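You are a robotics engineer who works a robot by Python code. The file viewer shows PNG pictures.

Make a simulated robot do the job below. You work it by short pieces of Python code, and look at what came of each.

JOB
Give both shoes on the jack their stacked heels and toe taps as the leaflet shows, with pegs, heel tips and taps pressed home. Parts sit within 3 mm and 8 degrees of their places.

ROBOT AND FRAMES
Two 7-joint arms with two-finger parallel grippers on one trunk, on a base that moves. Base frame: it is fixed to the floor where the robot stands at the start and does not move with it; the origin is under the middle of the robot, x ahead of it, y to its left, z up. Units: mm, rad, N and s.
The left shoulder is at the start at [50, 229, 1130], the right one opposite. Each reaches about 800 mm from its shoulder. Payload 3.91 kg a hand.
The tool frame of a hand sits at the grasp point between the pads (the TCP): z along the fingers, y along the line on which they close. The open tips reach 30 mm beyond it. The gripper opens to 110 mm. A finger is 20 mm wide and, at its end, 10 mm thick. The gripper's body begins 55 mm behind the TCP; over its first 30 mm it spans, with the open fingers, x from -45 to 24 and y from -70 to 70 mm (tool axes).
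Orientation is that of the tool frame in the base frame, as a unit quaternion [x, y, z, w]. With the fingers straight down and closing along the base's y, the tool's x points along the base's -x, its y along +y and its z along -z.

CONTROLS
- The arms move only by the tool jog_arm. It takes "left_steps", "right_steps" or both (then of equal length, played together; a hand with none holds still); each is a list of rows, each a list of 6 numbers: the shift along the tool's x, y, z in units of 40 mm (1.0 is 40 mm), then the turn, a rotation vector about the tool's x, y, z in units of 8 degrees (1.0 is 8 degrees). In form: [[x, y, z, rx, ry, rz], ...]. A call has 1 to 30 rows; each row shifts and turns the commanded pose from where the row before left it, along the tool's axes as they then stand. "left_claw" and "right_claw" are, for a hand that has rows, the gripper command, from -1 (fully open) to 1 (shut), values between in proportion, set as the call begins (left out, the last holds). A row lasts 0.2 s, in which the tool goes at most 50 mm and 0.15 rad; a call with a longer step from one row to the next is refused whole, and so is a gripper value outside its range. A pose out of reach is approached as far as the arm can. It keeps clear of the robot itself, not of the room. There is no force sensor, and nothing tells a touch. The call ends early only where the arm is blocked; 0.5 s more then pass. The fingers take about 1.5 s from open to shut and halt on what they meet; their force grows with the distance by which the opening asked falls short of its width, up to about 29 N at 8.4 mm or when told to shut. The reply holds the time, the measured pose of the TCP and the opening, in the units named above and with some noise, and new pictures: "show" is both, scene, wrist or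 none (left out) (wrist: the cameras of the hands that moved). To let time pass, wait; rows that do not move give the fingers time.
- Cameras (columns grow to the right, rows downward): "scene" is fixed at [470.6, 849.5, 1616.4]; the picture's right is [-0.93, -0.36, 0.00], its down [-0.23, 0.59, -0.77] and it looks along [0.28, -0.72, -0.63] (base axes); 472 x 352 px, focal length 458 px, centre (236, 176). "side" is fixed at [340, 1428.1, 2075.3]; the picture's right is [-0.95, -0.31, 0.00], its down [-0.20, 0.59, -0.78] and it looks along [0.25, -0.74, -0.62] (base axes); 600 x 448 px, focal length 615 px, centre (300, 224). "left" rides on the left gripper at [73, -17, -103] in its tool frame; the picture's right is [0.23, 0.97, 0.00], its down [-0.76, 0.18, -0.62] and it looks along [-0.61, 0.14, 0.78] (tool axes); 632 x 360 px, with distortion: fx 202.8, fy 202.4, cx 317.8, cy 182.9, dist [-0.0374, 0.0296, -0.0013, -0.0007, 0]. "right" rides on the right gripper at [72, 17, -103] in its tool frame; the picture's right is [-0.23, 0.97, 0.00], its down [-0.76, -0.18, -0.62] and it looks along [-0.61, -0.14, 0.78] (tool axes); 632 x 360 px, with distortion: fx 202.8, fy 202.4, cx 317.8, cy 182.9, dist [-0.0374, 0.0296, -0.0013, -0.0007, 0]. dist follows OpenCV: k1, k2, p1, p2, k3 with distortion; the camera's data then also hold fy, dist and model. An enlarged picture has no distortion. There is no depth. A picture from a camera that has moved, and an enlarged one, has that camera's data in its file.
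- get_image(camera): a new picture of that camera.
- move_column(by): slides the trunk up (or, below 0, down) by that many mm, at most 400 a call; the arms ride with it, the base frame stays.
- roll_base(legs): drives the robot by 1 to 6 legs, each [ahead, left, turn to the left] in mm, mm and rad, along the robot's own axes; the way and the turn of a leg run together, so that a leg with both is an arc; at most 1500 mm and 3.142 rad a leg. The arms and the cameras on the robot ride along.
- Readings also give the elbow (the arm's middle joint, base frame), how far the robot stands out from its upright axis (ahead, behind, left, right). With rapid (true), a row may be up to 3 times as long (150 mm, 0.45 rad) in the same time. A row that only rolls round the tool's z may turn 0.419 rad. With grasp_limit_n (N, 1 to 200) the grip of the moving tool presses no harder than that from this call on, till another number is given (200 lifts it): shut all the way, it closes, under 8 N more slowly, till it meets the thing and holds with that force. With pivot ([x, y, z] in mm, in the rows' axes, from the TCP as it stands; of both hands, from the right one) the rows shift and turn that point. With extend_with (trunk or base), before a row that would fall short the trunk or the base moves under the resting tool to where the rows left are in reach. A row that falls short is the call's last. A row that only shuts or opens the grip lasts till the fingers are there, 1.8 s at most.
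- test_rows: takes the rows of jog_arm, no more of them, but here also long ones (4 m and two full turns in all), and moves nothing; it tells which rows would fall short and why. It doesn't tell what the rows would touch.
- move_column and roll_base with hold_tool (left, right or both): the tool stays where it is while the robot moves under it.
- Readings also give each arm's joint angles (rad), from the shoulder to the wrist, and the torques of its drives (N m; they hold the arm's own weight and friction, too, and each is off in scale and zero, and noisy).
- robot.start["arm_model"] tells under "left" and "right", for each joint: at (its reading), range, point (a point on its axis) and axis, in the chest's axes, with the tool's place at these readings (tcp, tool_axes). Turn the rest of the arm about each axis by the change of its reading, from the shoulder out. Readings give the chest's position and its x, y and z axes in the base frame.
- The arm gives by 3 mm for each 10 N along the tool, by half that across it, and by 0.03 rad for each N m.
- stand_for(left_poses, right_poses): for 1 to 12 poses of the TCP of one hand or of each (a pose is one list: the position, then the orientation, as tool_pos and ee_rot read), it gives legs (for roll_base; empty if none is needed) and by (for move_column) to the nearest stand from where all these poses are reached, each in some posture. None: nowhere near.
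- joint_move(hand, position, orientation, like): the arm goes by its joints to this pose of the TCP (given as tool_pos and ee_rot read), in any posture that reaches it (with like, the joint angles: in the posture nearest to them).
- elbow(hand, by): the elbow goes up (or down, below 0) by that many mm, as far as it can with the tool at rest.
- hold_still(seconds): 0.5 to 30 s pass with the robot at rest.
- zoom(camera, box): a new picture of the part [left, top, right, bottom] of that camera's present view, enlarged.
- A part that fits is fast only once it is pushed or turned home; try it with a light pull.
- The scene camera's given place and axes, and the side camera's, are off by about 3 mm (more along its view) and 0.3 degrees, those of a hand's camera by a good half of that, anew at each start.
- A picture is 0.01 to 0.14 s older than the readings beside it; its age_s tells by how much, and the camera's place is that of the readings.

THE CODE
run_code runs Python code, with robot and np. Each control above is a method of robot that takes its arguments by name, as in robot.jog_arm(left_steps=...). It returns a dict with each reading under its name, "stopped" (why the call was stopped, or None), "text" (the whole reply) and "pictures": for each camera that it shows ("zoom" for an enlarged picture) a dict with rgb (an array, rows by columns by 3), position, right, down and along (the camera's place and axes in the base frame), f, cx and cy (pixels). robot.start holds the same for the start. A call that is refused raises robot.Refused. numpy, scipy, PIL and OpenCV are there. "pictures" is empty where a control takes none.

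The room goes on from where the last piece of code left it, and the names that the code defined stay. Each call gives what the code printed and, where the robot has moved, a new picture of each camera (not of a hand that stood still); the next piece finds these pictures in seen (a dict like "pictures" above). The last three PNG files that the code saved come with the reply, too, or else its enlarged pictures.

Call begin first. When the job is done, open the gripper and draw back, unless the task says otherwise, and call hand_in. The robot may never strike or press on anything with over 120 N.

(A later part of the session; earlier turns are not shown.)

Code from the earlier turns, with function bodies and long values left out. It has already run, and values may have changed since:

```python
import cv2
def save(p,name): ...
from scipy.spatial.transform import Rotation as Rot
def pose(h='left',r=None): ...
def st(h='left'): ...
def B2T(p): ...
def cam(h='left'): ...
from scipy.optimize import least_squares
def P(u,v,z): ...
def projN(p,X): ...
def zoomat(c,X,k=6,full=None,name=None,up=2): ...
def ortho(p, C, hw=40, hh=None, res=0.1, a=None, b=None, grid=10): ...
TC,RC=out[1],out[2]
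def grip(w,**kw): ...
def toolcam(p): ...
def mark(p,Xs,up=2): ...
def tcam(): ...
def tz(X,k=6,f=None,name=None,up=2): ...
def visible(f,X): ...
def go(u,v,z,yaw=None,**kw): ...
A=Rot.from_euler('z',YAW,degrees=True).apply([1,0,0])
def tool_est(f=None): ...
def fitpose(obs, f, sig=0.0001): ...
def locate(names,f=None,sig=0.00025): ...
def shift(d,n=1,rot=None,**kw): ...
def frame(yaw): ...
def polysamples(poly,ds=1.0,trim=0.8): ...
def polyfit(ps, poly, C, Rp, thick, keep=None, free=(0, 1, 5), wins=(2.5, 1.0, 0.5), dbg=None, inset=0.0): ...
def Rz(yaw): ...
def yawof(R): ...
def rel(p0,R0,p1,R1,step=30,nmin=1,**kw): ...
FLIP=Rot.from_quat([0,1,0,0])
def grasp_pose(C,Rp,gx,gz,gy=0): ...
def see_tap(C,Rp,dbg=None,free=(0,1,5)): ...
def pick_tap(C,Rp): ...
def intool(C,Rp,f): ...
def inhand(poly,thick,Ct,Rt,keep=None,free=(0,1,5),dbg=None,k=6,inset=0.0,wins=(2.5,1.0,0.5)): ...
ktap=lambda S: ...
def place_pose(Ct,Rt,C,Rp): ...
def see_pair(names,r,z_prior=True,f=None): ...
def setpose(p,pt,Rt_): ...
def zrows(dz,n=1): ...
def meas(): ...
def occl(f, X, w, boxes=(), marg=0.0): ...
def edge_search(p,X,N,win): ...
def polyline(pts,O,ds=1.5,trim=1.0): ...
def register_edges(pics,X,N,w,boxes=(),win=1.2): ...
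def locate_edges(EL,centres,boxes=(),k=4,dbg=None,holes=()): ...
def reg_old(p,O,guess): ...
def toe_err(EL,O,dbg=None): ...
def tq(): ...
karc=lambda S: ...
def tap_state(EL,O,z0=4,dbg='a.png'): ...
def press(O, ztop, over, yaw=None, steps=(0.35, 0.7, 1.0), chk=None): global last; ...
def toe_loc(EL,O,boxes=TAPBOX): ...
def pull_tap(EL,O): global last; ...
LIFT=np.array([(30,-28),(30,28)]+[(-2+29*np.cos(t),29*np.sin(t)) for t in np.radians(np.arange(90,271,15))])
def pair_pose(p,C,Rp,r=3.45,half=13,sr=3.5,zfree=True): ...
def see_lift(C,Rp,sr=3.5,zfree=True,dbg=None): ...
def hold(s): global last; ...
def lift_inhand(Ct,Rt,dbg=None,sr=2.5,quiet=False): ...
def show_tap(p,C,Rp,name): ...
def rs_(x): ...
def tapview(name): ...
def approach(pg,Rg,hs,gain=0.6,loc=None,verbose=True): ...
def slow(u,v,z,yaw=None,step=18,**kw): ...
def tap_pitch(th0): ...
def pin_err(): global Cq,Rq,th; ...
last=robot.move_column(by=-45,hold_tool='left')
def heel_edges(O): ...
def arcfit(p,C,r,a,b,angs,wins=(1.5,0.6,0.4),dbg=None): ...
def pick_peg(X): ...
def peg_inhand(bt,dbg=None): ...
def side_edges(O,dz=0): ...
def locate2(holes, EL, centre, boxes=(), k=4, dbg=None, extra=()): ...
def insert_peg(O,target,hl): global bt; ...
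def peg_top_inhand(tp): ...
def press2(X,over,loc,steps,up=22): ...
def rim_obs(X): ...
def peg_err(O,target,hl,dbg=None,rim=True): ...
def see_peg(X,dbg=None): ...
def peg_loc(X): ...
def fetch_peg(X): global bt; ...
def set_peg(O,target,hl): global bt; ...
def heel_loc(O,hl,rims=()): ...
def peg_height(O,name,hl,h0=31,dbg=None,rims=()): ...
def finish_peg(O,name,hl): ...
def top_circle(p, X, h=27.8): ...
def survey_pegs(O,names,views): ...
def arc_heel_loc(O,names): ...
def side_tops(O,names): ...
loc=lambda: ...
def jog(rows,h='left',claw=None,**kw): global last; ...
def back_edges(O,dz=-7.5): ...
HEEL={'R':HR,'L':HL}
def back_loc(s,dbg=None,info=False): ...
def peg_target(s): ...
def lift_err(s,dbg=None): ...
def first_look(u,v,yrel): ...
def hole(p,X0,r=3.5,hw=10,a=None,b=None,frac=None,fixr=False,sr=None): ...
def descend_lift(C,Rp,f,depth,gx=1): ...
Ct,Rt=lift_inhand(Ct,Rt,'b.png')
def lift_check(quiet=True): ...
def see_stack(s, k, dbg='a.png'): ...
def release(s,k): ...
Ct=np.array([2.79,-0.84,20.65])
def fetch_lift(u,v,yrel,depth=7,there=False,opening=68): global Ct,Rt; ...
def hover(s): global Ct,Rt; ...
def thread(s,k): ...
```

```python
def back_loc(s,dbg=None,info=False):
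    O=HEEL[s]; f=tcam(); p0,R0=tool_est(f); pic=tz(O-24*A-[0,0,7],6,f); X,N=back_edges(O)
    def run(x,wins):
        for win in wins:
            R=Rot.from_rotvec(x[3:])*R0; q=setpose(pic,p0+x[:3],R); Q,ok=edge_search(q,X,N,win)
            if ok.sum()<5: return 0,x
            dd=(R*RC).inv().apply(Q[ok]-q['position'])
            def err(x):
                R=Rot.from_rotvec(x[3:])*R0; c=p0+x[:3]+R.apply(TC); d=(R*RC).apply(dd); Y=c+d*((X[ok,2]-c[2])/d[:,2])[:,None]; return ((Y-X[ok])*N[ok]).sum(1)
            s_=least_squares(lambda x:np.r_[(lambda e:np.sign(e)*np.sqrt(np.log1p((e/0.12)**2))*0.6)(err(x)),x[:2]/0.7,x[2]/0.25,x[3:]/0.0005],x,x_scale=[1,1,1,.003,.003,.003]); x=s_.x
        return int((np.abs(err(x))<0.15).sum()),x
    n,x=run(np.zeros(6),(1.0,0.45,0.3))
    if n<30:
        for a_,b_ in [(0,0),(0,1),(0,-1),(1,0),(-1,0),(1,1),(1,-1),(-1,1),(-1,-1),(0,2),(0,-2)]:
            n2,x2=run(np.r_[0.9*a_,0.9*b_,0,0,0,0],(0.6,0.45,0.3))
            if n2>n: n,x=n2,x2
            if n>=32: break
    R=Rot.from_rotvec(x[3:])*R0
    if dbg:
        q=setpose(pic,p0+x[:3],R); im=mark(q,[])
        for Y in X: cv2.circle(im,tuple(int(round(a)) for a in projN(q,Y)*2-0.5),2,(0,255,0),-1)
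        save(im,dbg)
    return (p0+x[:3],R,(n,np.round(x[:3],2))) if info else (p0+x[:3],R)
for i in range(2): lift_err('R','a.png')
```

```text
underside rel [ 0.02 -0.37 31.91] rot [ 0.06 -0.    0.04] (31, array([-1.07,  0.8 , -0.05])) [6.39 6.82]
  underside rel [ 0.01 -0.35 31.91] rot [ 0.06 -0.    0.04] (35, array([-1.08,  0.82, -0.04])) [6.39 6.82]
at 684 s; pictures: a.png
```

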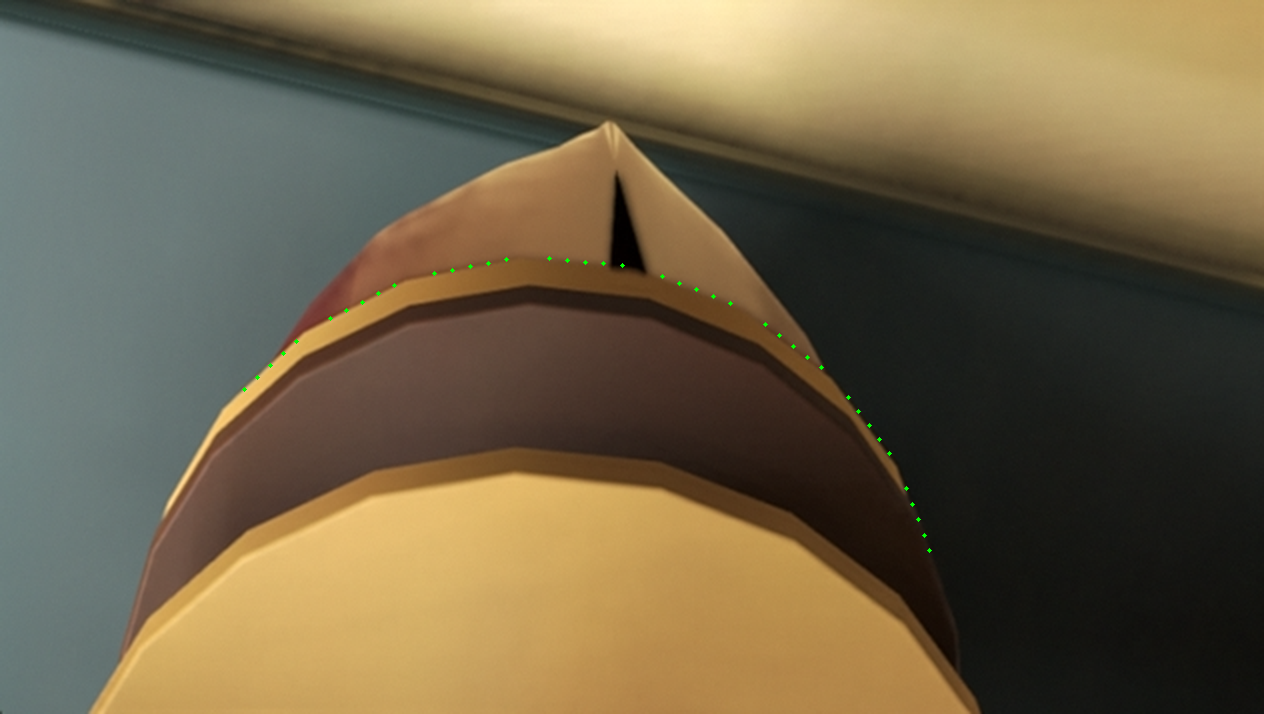

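```python
if thread('R',1): release('R',1)
else: tz(HEEL['R']+[0,0,30],4.5,None,'a.png')
```

```text
underside rel [ 0.   -0.35 31.91] rot [ 0.07 -0.    0.04] (35, array([-1.08,  0.83, -0.04])) [6.39 6.82]
  underside rel [-0.1  -0.4  29.09] rot [0.12 0.03 0.  ] (33, array([-0.07, -0.82, -0.02])) [6.26 6.7 ]
  underside rel [ 0.51  0.28 26.52] rot [0.   0.07 0.08] (34, array([ 0.13,  0.29, -0.01])) [6.54 6.88]
  underside rel [ 0.07  0.87 21.  ] rot [-0.03 -0.    0.05] (33, array([-0.58,  0.3 , -0.  ])) [6.21 6.59]
  underside rel [ 0.32 -0.28 16.48] rot [0.01 0.04 0.06] (32, array([-0.06, -0.42, -0.  ])) [6.45 6.81]
  underside rel [ 0.33 -0.11 10.68] rot [-0.03  0.14  0.07] (30, array([-0.1 , -0.68,  0.01])) [6.49 6.89]
  underside rel [-0.16  0.36  8.52] rot [-0.01  0.05  0.02] (31, array([-0.93,  0.22, -0.03])) [6.49 6.85]
layer 1 top rel [-0.01 -0.16  9.28] yaw -0.80 0.80 (33, array([-0.74,  0.39, -0.  ]))
    Rb [0.5 0.1] 0.88    Rf [ 0.46 -0.37] 0.85
at 690 s; pictures: scene, left, side, a.png
```

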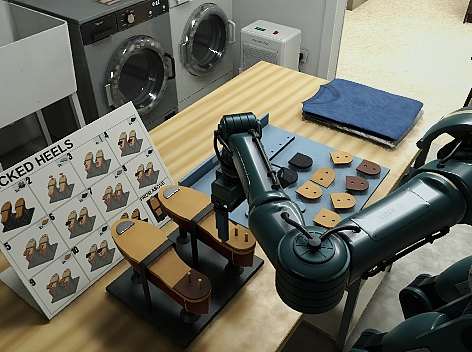

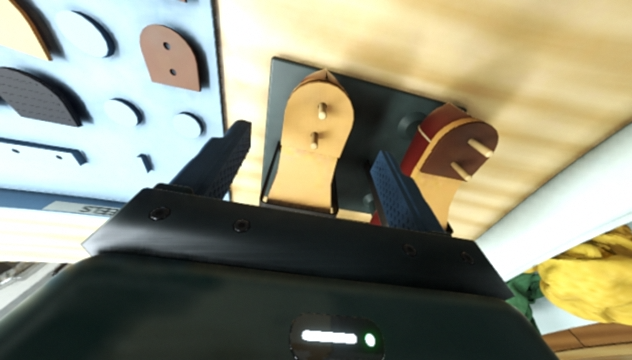

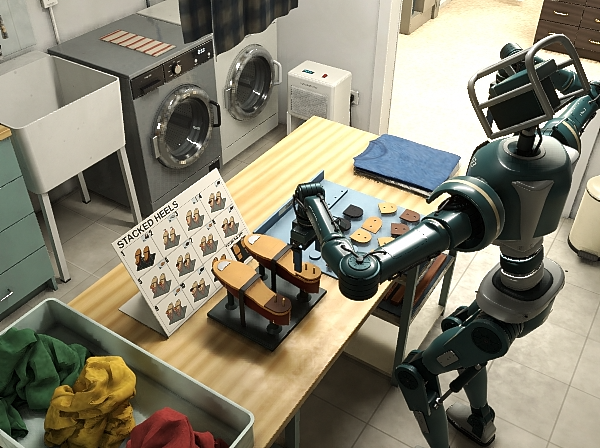

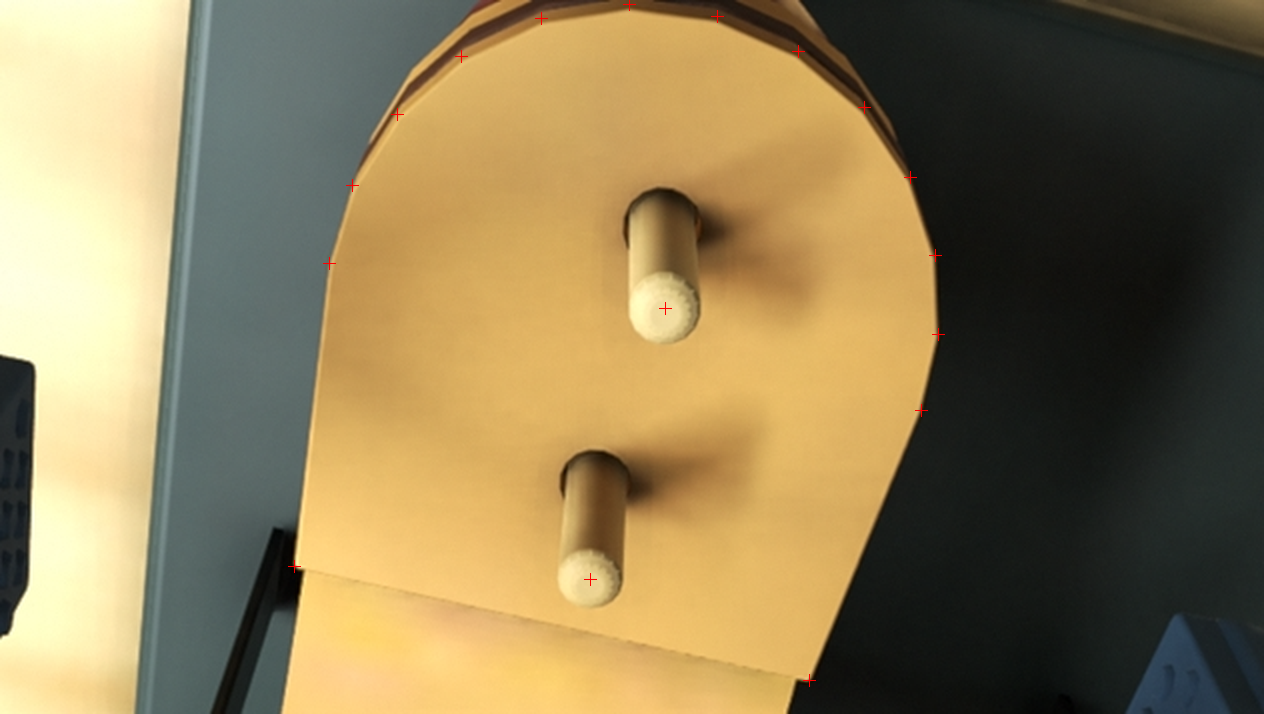

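```python
fetch_lift(537.3,152.8,1); zoomat('scene',HEEL['R']+[0,0,10],8,None,'b.png'); d=hover('L')
if np.hypot(d[0],d[1])<0.75 and thread('L',1): release('L',1)
else: tz(HEEL['L']+[0,0,30],4.5,None,'a.png')
```

```text
lift at [539.23 150.74 826.72] yaw 0.7
before grip [ 1.67 -0.07 20.57]
in hand [ 1.47 -0.79 20.13] [-0.08 -0.42 -0.13] 1.00 w 56.9
3 [-0. -0. -0.] L 26.00 w 56.9
10 [ 0.01 -0.02  0.  ] L 25.96 w 56.9
20 [ 0.01 -0.01  0.  ] L 25.99 w 56.9
up [-0.01 -0.01 -0.  ] L 25.95 w 56.9
over shoe [-0.01 -0.05  0.  ] L 25.99 0.92 w 56.9
  underside rel [ 1.54 -1.54 43.44] rot [ 0.27  0.17 -0.35] (30, array([ 0.24, -0.4 , -0.01])) [4.92 7.21]
  underside rel [ 0.49  0.08 34.55] rot [ 0.28  0.23 -0.36] (31, array([ 0.3 , -0.27, -0.  ])) [4.91 7.21]
  underside rel [-0.33 -0.21 32.19] rot [-0.2   0.05  0.04] (31, array([ 0.71, -0.56, -0.  ])) [4.74 7.15]
  underside rel [-0.34 -0.21 32.19] rot [-0.2   0.05  0.04] (31, array([ 0.7 , -0.56, -0.  ])) [4.74 7.15]
  underside rel [-0.41 -0.14 29.45] rot [-0.2   0.03  0.11] (32, array([-0.17, -0.2 , -0.02])) [4.68 6.89]
  underside rel [-0.16 -0.12 26.16] rot [-0.21  0.01  0.12] (31, array([0.92, 0.28, 0.01])) [4.74 7.18]
  underside rel [ 0.47 -0.72 21.31] rot [-0.11  0.05  0.13] (31, array([-0.02, -0.92, -0.01])) [4.75 7.08]
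  underside rel [ 0.14 -0.19 17.2 ] rot [-0.24  0.07  0.12] (33, array([ 0.21, -0.05, -0.  ])) [4.65 6.99]
  underside rel [ 0.51 -0.05 11.16] rot [-0.18  0.07  0.11] (33, array([ 0.59, -0.35,  0.01])) [4.71 6.99]
  underside rel [ 0.3  -0.56  9.52] rot [-0.21 -0.12  0.1 ] (33, array([ 0.48, -0.18, -0.02])) [4.06 6.32]
layer 1 top rel [-0.92 -0.32  9.54] yaw 0.48 0.95 (31, array([-0.23, -0.7 , -0.01]))
    Lb [-0.81 -0.69] 0.88    Lf [-0.83 -0.36] 0.94
at 717 s; pictures: scene, left, side, b.png, a.png
```

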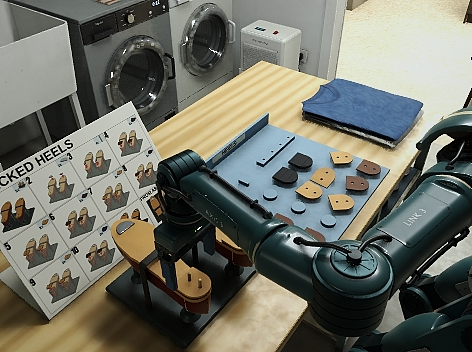

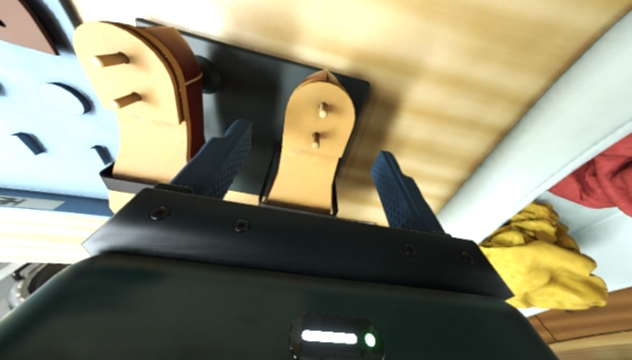

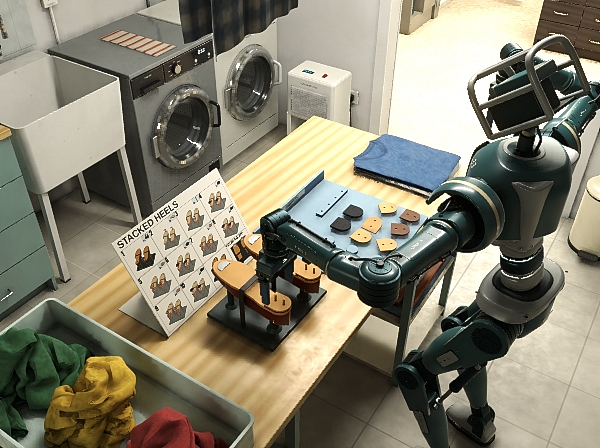

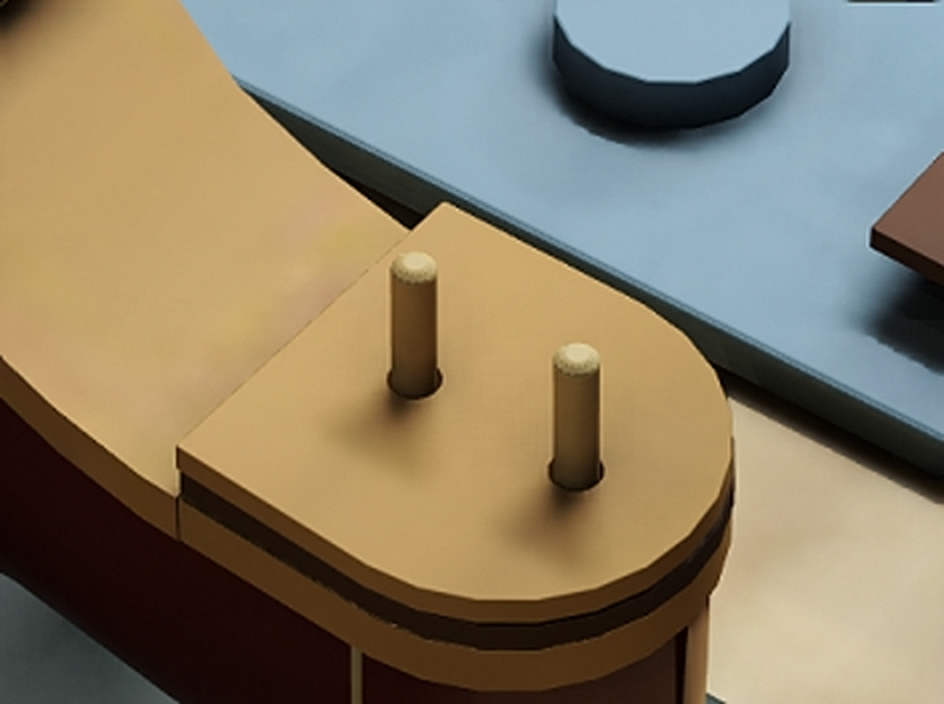

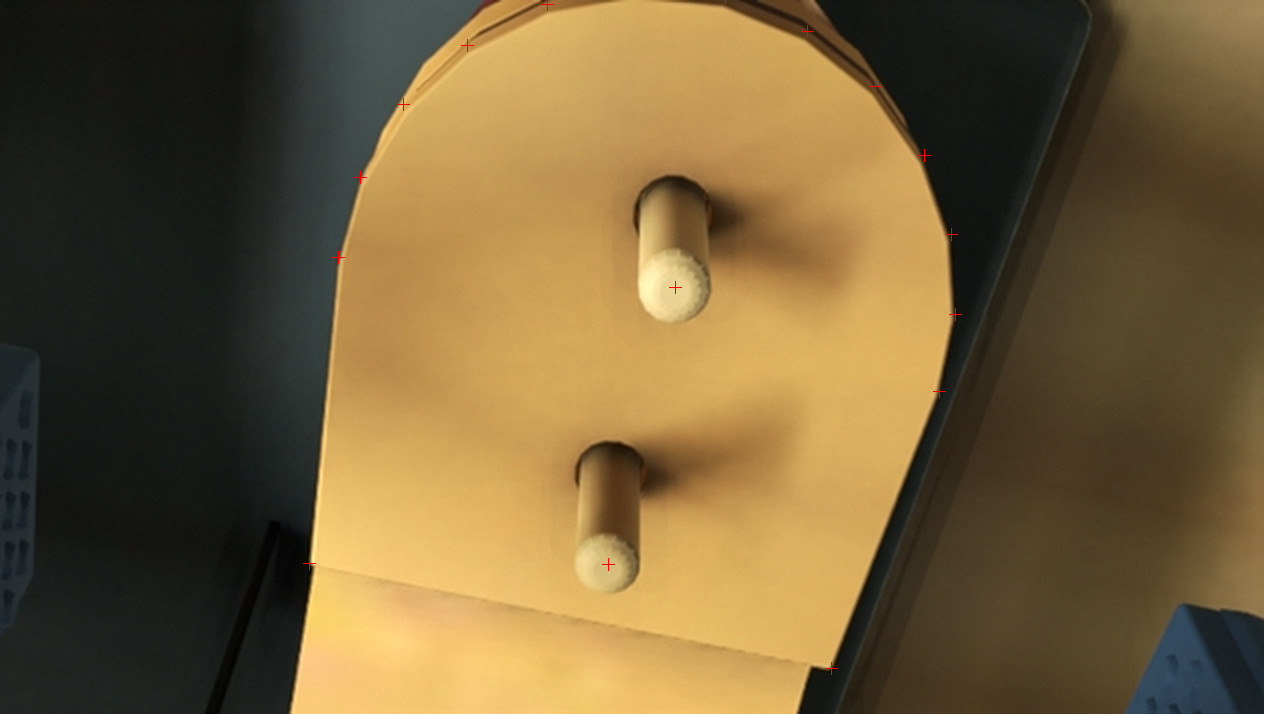

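```python
def do_layer(u,v,y,s,k):
    fetch_lift(u,v,y); o='L' if s=='R' else 'R'; zoomat('scene',HEEL[o]+[0,0,10],8,None,'b.png'); d=hover(s)
    if np.hypot(d[0],d[1])<0.75 and thread(s,k): release(s,k); return True
    tz(HEEL[s]+[0,0,30],4.5,None,'a.png'); return False
do_layer(620.6,237.1,1,'R',2)
```

```text
lift at [623.14 237.75 827.68] yaw 0.7
before grip [ 3.   -0.22 20.  ]
in hand [ 2.91 -0.82 20.4 ] [-0.31  0.14 -0.46] 0.97 w 56.9
3 [ 0.02  0.01 -0.  ] L 26.03 w 56.9
10 [ 0.02 -0.01  0.  ] L 25.97 w 56.9
20 [ 0.07 -0.01 -0.  ] L 25.99 w 56.9
up [ 0.08  0.   -0.  ] L 25.95 w 56.9
over shoe [ 0.06 -0.03  0.  ] L 26.00 0.83 w 56.9
  underside rel [ 0.15  1.13 43.45] rot [ 0.18 -0.07 -0.16] (31, array([-0.5 ,  0.3 ,  0.01])) [6.33 6.87]
  underside rel [ 0.41  0.97 34.62] rot [-0.19 -0.17  0.24] (32, array([ 0.09, -0.05,  0.01])) [7.   6.86]
  underside rel [-0.47 -0.03 32.51] rot [-0.07 -0.1   0.13] (35, array([ 0.52, -0.39,  0.03])) [6.3  6.88]
  underside rel [-0.47 -0.03 32.51] rot [-0.07 -0.1   0.13] (33, array([ 0.51, -0.39,  0.02])) [6.3  6.88]
  underside rel [-0.04  0.07 27.95] rot [-0.12 -0.27  0.14] (30, array([ 0.64, -0.61,  0.06])) [6.12 6.77]
  underside rel [-0.36 -0.26 26.62] rot [-0.01 -0.16  0.14] (34, array([-0.44, -0.12,  0.01])) [6.31 6.87]
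  underside rel [-0.17  0.73 22.96] rot [-0.08 -0.12  0.18] (35, array([-0.09, -0.61, -0.02])) [6.25 6.72]
  underside rel [ 0.49  0.31 17.39] rot [-0.09 -0.17  0.19] (33, array([-0.44,  0.17,  0.01])) [6.27 6.8 ]
  underside rel [-0.13 -0.21 12.72] rot [-0.02 -0.08  0.13] (31, array([-0.31,  0.19,  0.  ])) [6.44 6.86]
layer 2 top rel [ 0.25 -0.06 12.32] yaw -0.70 0.97 (32, array([-0.13,  0.34,  0.01]))
    Rb [0.4  0.37] 0.94    Rf [ 0.23 -0.16] 0.91
at 741 s; pictures: scene, left, side, b.png, a.png
```

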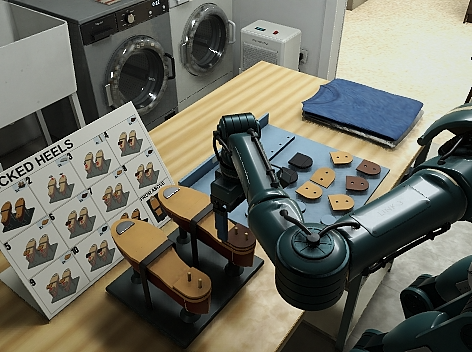

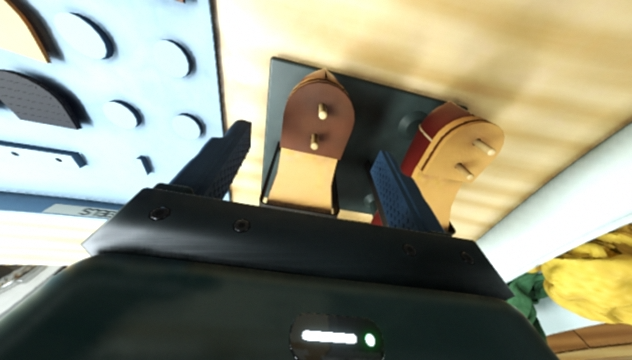

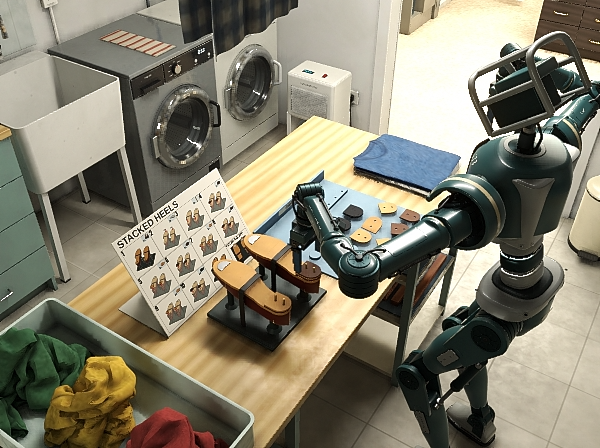

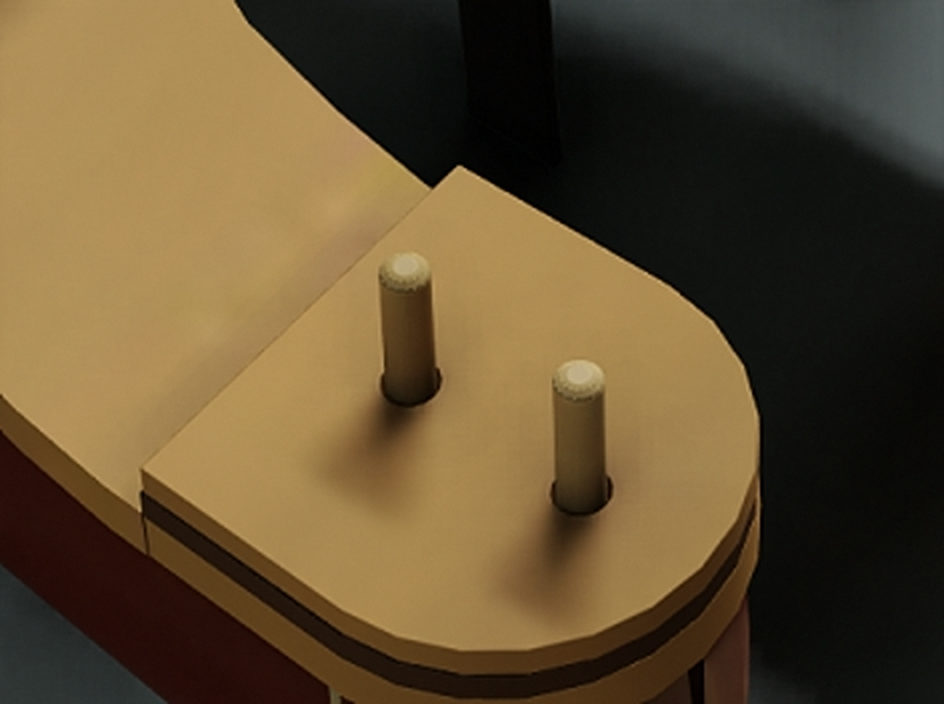

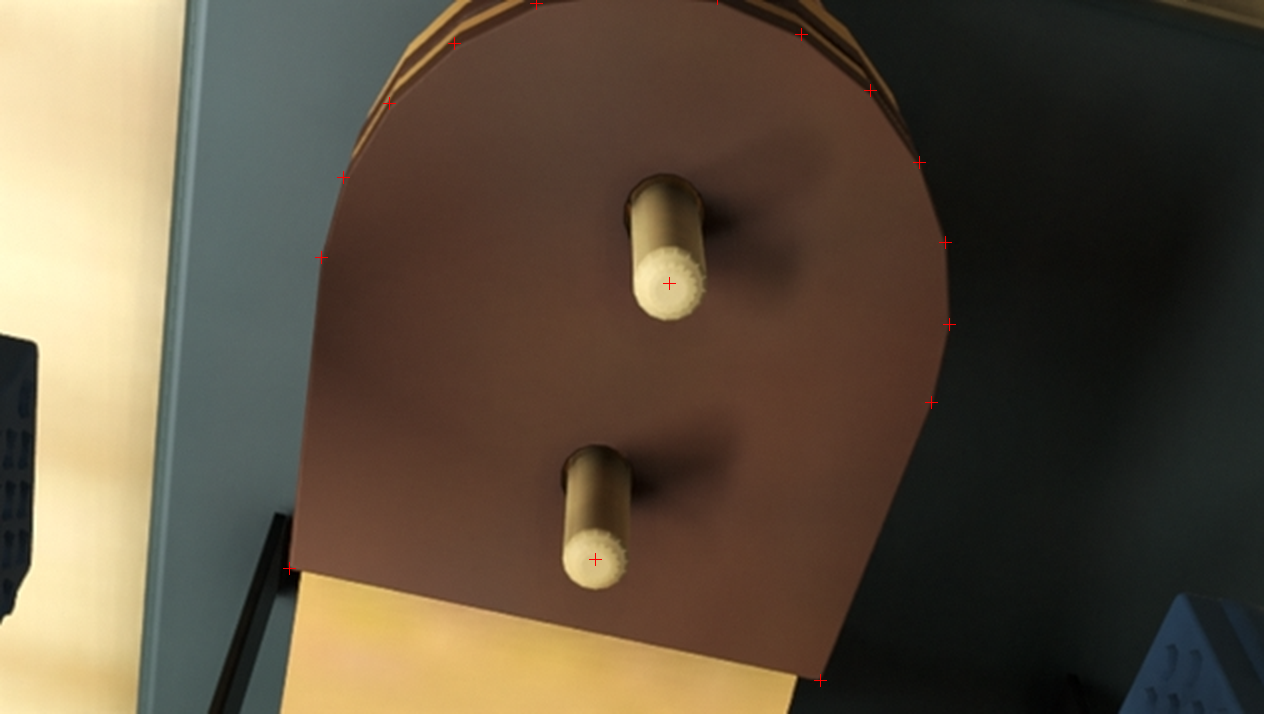

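```python
do_layer(539.5,-16.2,26,'L',2)
```

```text
lift at [542.79 -16.21 826.59] yaw 25.8
before grip [ 2.19 -0.03 20.43]
in hand [ 2.07 -0.85 20.45] [-0.25  0.02 -0.46] 1.00 w 57.1
3 [ 0.01  0.02 -0.  ] L 25.98 w 57.1
10 [ 0.01  0.01 -0.  ] L 25.94 w 57.1
20 [ 0.05  0.   -0.  ] L 25.88 w 57.1
Traceback (most recent call last):
  File "code105", line 1, in <module>
    do_layer(539.5,-16.2,26,'L',2)
    ~~~~~~~~^^^^^^^^^^^^^^^^^^^^^^
  File "code104", line 2, in do_layer
    fetch_lift(u,v,y); o='L' if s=='R' else 'R'; zoomat('scene',HEEL[o]+[0,0,10],8,None,'b.png'); d=hover(s)
    ~~~~~~~~~~^^^^^^^
  File "code96", line 18, in fetch_lift
    r=lift_check(); print('up',r[0]-Ct,'L %.2f'%r[2],'w',last['left_grip_width'])
  File "code93", line 4, in lift_check
    if r is None: save(p,'a.png'); raise RuntimeError('lift not in hand, w=%s'%last['left_grip_width'])
                                   ^^^^^^^^^^^^^^^^^^^^^^^^^^^^^^^^^^^^^^^^^^^^^^^^^^^^^^^^^^^^^^^^^^^^
RuntimeError: lift not in hand, w=53.9
at 757 s; pictures: scene, left, side, a.png
```

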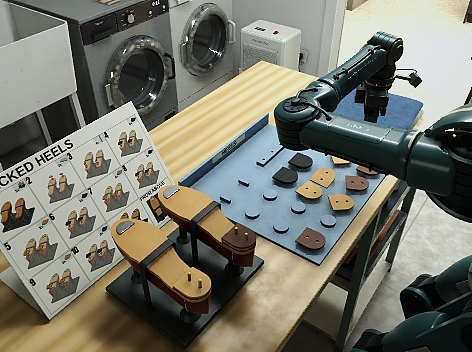

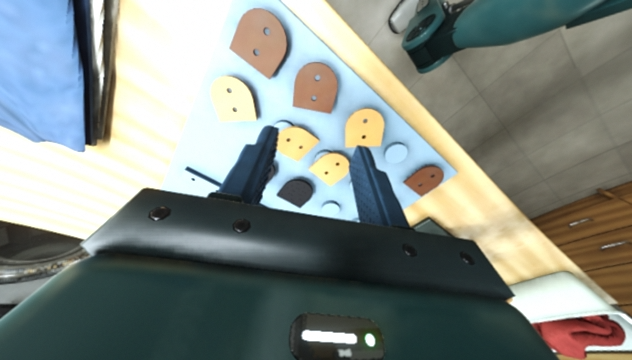

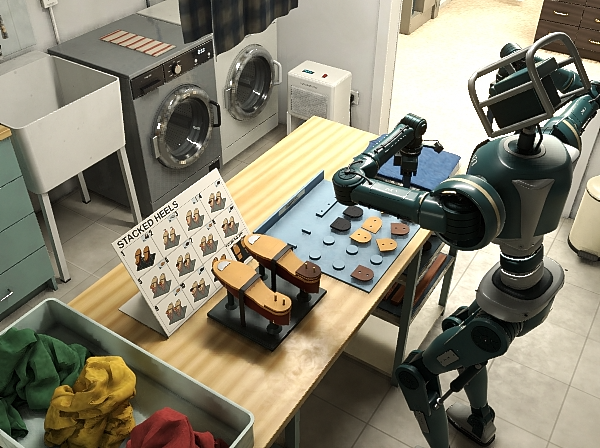

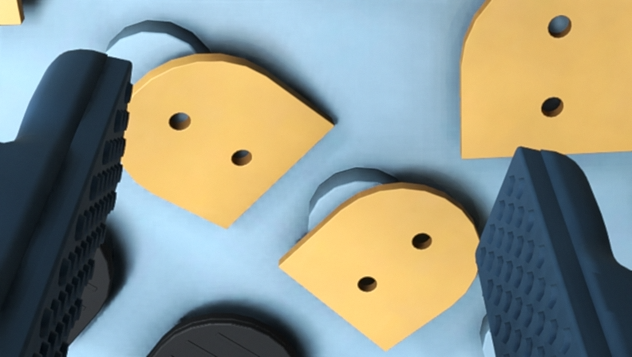

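```python
st(); grip(68)
zoomat('scene',P(590,20,826),5,None,'b.png')
go(560,-10,930,-15)
f=tcam(); p=tz(P(585,20,826),2,f); save(ortho(p,P(600,10,826.6),130,110,0.25,grid=0),'a.png')
```

```text
left [ 521.2 -154.8 1013.2] [-0.091, 0.996, -0.002, 0.001] w 53.9 q [1.419, 0.168, -1.384, 1.784, 1.452, -1.754, 2.208] elb [633.4, 120.5, 1149.3] chest [200.2, 33.4, 1192.7]
at 759 s; pictures: scene, left, side, b.png, a.png
```

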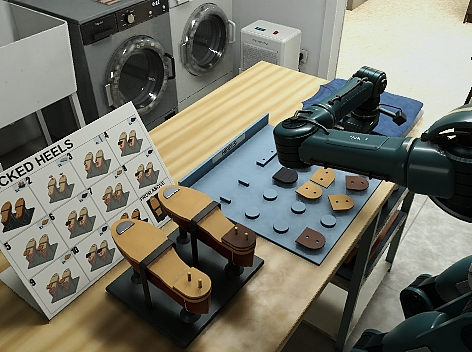

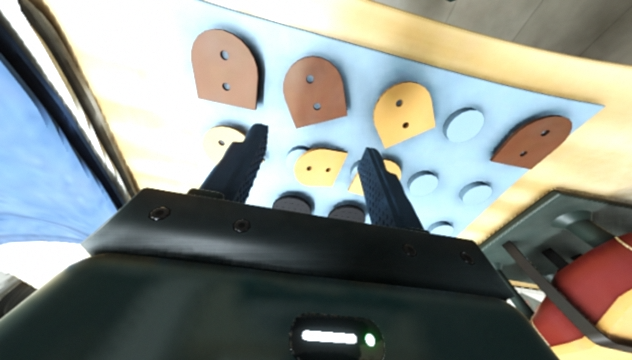

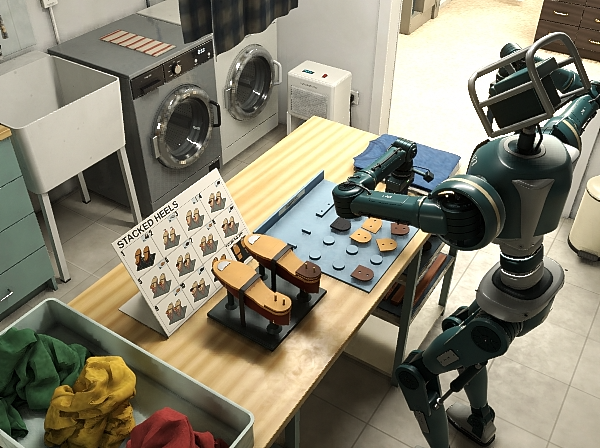

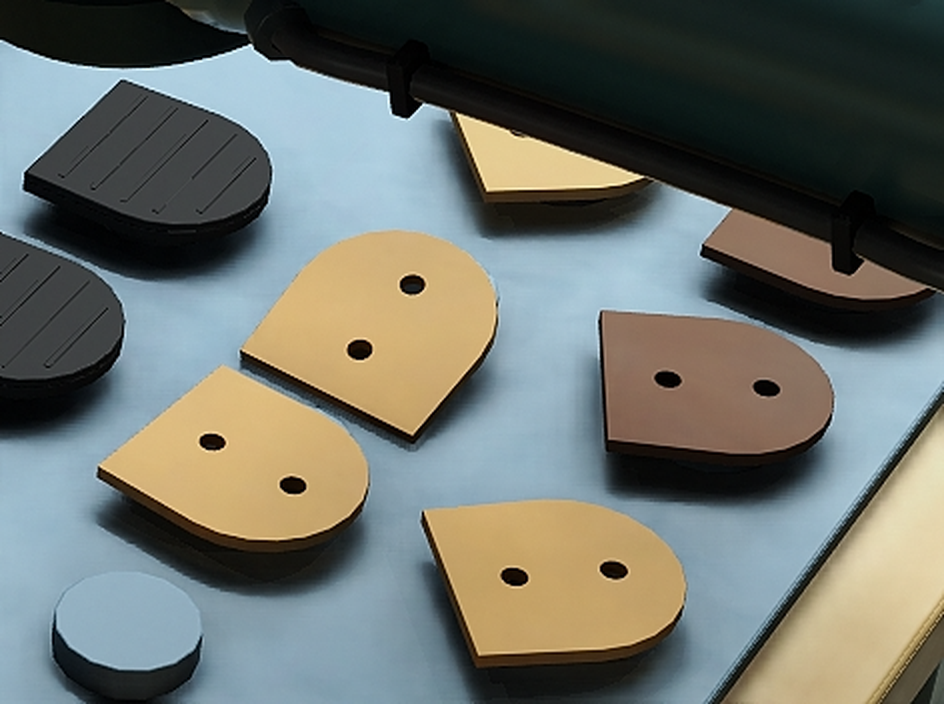

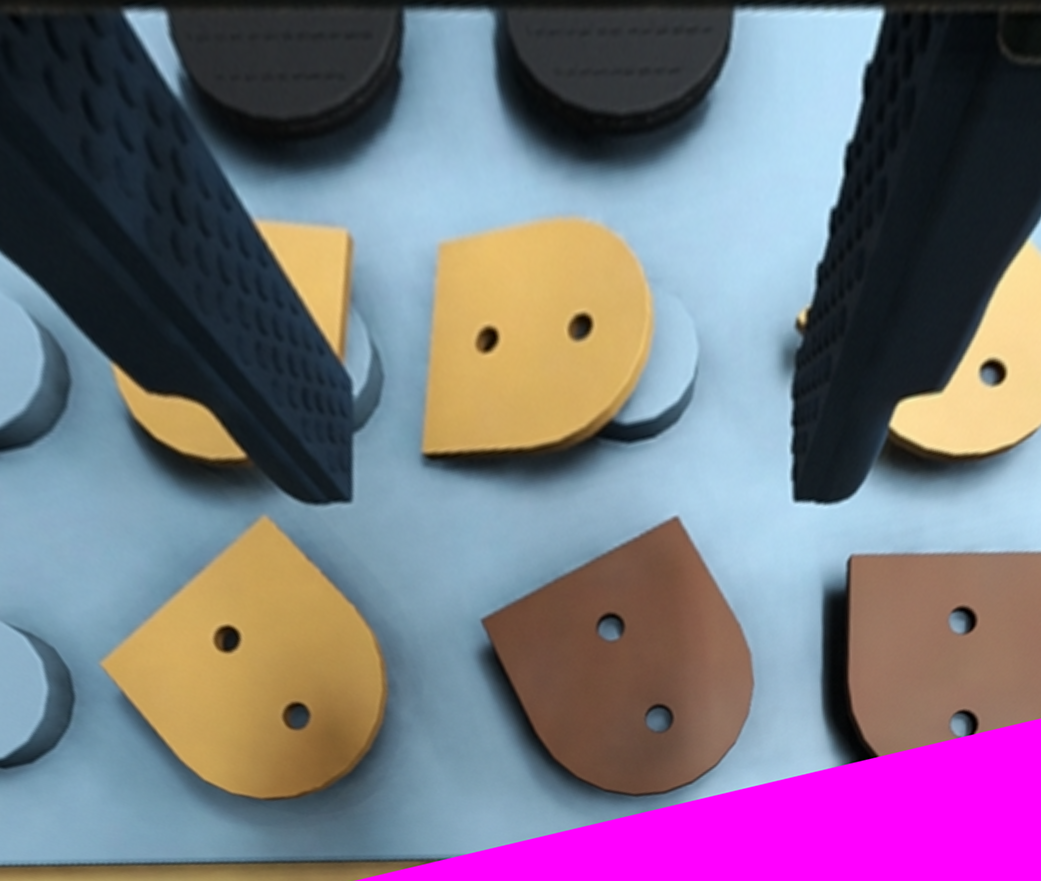

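```python
def fetch_lift(u,v,yrel,depth=8,there=False,opening=68,w=53.5):
    global Ct,Rt
    p=B2T(pose()[0])
    if not there:
        if p[2]<1005: go(p[0],p[1],1015)
        go(u,v,1010,yrel-15,claw=1-2*opening/110,grasp_limit_n=200)
    go(u,v,885,yrel-15,claw=1-2*opening/110)
    C,Rp,f,inl=first_look(u,v,yrel); print('lift at',B2T(C),'yaw %.1f'%(yawof(Rp)+15))
    assert abs(C[2]-826.6)<3.5
    Ct,Rt=descend_lift(C,Rp,f,depth,gx=2); print('before grip',Ct)
    grip(w,grasp_limit_n=200); hold(0.6); assert last['left_grip_width']>55
    Ct[1]=-0.6; Ct,Rt=lift_inhand(Ct,Rt); rise()
def rise():
    for dz in (3,10,14,14,14,20,28):
        shift([0,0,dz],n=max(2,int(dz/7))); r=lift_check(); print(dz,r[0]-Ct,'L %.2f'%r[2],'w',last['left_grip_width'])
        assert last['left_grip_width']>55
    p,R=pose(); rel(p,R,np.r_[p[:2],1012],R,step=10)
    r=lift_check(); print('up',r[0]-Ct,'L %.2f'%r[2],'w',last['left_grip_width'])
fetch_lift(541,-18,28,there=True)
```

```text
lift at [542.26 -17.52 825.26] yaw 28.1
before grip [ 3.42 -0.69 19.36]
in hand [ 2.83 -0.83 19.74] [-0.03  0.    0.33] 1.00 w 57.0
3 [ 0.01  0.01 -0.  ] L 25.99 w 57.0
10 [ 3.1  -0.08 -0.  ] L 25.49 w 57.0
14 [ 3.14 -0.08 -0.  ] L 25.41 w 57.0
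14 [ 3.16 -0.07 -0.  ] L 25.41 w 57.0
14 [ 3.14 -0.1  -0.  ] L 25.37 w 57.0
20 [ 3.09 -0.06 -0.  ] L 25.30 w 57.0
28 [ 3.04 -0.1  -0.  ] L 25.48 w 57.0
up [ 3.12 -0.07 -0.  ] L 25.35 w 57.0
at 773 s; pictures: scene, left, side, 2377_zoom.png, 2380_zoom.png, 2383_zoom.png
```

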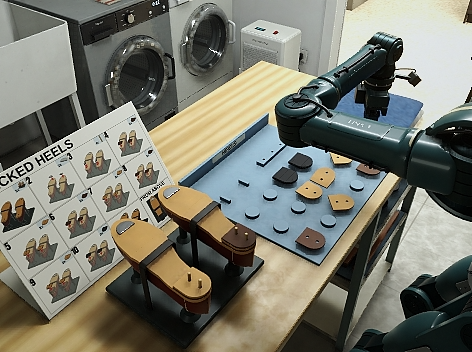

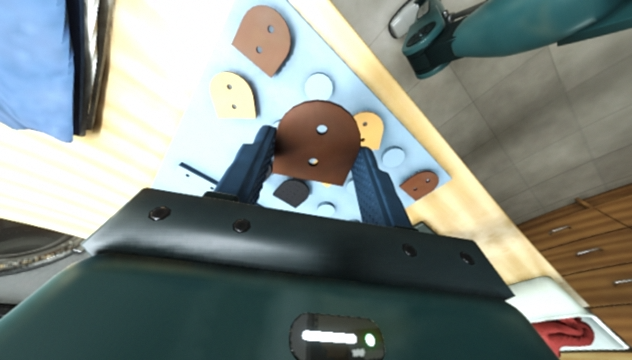

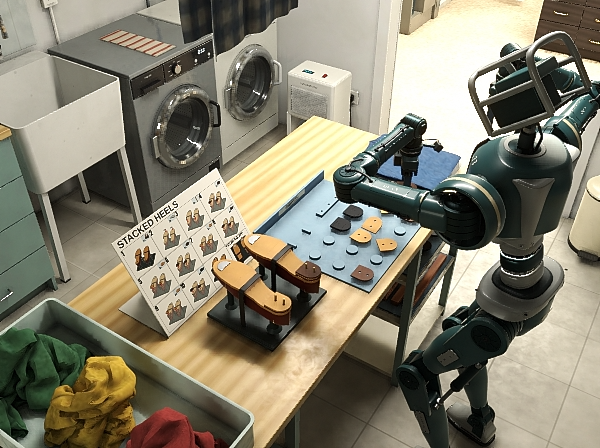

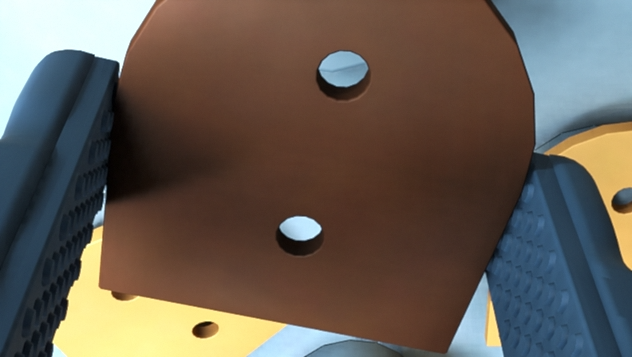

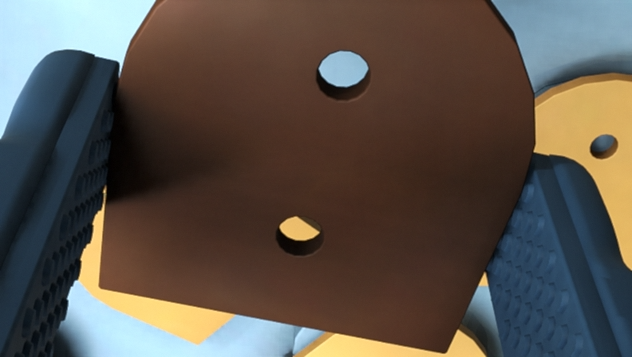

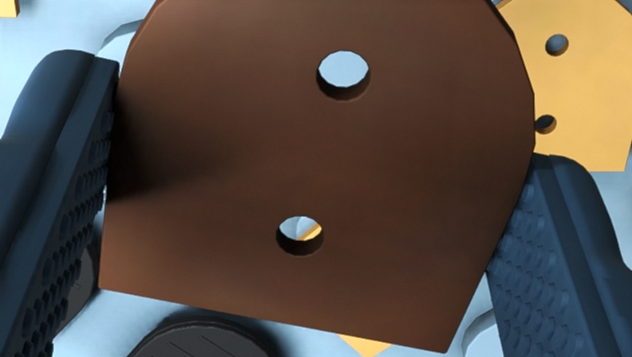

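```python
def full_inhand(Ct,Rt,thick=4,dbg='a.png',wins=(1.5,0.7,0.4)):
    f=toolcam(cam()); p=toolcam(zoomat('left',Ct,4.2,f))
    keep=lambda S:~((np.abs(S[:,3])>0.8)&(S[:,0]>-12)&(S[:,0]<24))
    C,R,e,inl=polyfit(p,LIFT,Ct,Rt,thick,keep=keep,free=(0,1,2,3,4,5),wins=wins,dbg=dbg)
    print('full',C,np.degrees((R*FLIP).as_rotvec()),'%.2f %.2f'%(e,inl)); return C,R
r=lift_check(); C1,R1=lift_inhand(r[0],r[1]); 
for c in (r[0],C1):
    C2,R2=full_inhand(c,r[1])
    p=toolcam(zoomat('left',C2,5,toolcam(cam()))); q=pair_pose(p,C2,R2,sr=2.5,zfree=False); print(q[0]-C2,q[2])
zoomat('side',pose()[0]-[0,0,20],8,None,'b.png');
```

```text
in hand [ 4.29 -0.51 22.88] [-0.03  0.    0.35] 0.97 w 57.0
full [ 5.33 -0.75 20.52] [0.15 2.6  0.17] 0.02 0.99
[ 0.14 -0.04 -0.01] 26.151703676775725
full [ 5.33 -0.75 20.52] [0.13 2.61 0.18] 0.02 0.99
[ 0.14 -0.04 -0.01] 26.15432889859571
at 773 s; pictures: a.png, b.png
```

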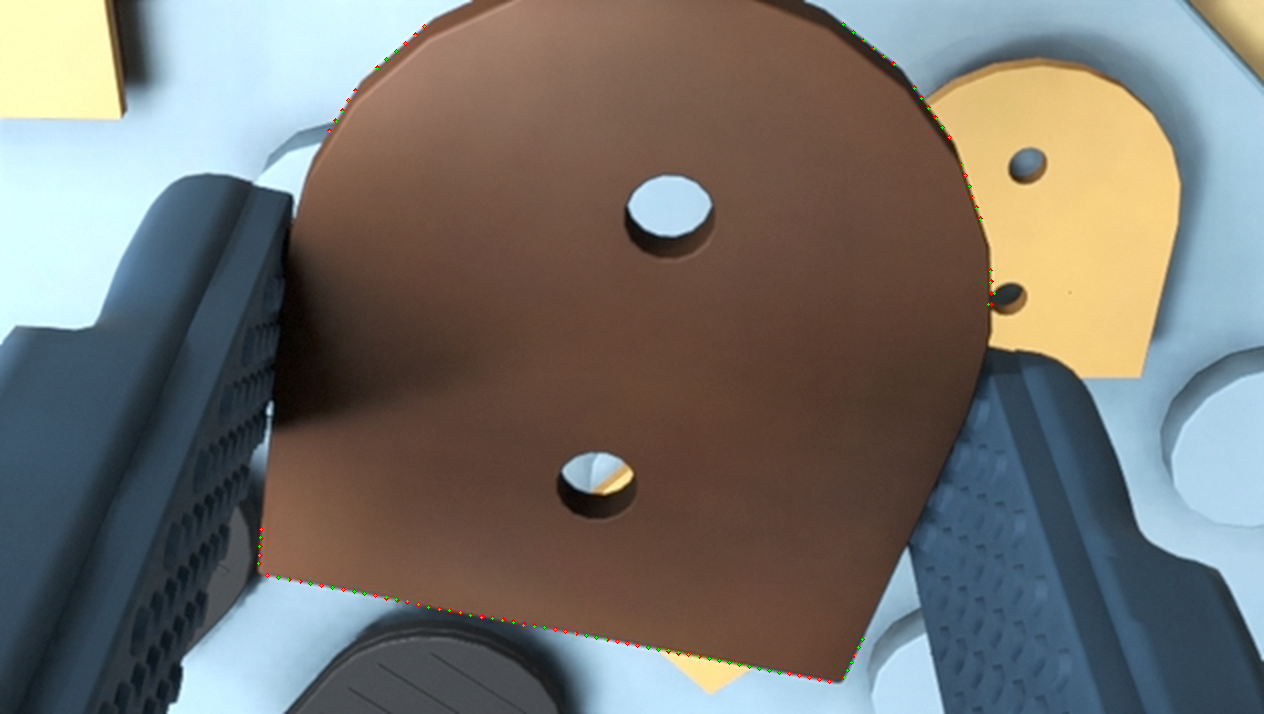

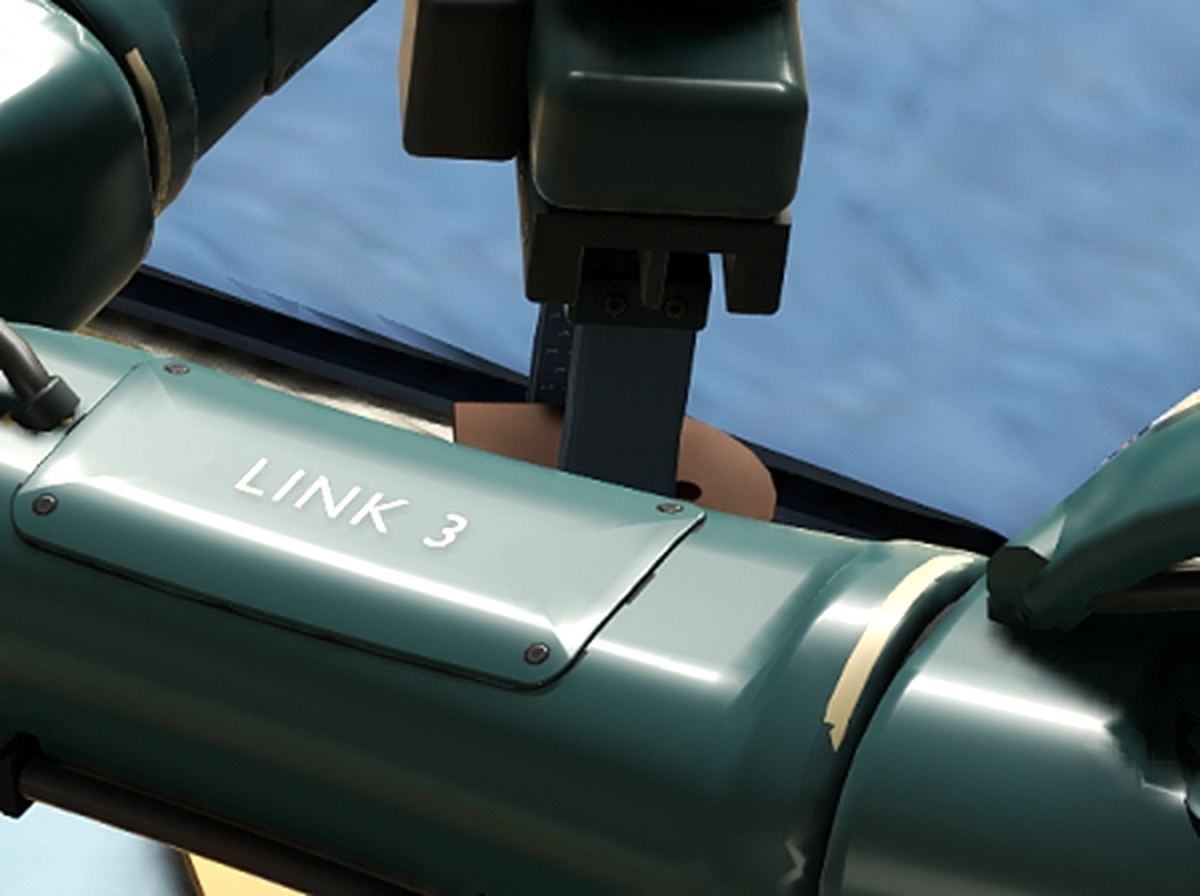

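```python
Ct,Rt=C2+[0.05,0,0],R2
d=hover('L')
if np.hypot(d[0],d[1])<0.75 and thread('L',2): release('L',2)
else: tz(HEEL['L']+[0,0,30],4.5,None,'a.png')
```

```text
over shoe [ 0.05 -0.1  -0.  ] L 26.16 0.85 w 57.0
  underside rel [ 0.69 -0.52 44.54] rot [ 0.19 -0.06  0.  ] (33, array([ 0.58,  0.44, -0.  ])) [4.73 7.25]
  underside rel [-0.31  0.07 35.48] rot [ 0.27 -0.11  0.  ] (34, array([-0.12, -0.64, -0.03])) [4.39 7.17]
  underside rel [ 0.08  0.72 32.13] rot [-0.01 -0.18 -0.33] (35, array([-0.22,  0.11, -0.03])) [5.09 7.47]
  underside rel [-0.    0.33 32.32] rot [ 0.04 -0.22 -0.33] (33, array([-0.48, -0.04, -0.04])) [5.26 7.32]
  underside rel [-0.    0.33 32.32] rot [ 0.04 -0.22 -0.33] (35, array([-0.48, -0.04, -0.04])) [5.26 7.32]
  underside rel [ 0.66  0.36 26.17] rot [-0.11 -0.15 -0.43] (33, array([0.72, 0.25, 0.04])) [4.55 7.2 ]
  underside rel [ 0.   -0.24 24.82] rot [-0.01 -0.26 -0.34] (33, array([-0.13, -0.5 , -0.01])) [4.44 7.06]
  underside rel [ 0.57  0.24 21.03] rot [-0.06 -0.2  -0.35] (32, array([ 0.05, -0.9 , -0.02])) [4.62 7.2 ]
  underside rel [-0.21  0.21 16.41] rot [-0.08 -0.17 -0.31] (34, array([ 0.17,  0.24, -0.03])) [4.48 7.09]
  underside rel [-0.05  0.06 12.43] rot [-0.08 -0.28 -0.41] (33, array([ 0.51, -0.11, -0.01])) [3.68 6.34]
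layer 2 top rel [-0.78 -0.68 13.27] yaw 0.26 0.83 (31, array([-0.41,  0.57, -0.03]))
    Lb [-0.73 -0.73] 1.00    Lf [-0.75 -0.44] 0.94
at 788 s; pictures: scene, left, side, a.png
```

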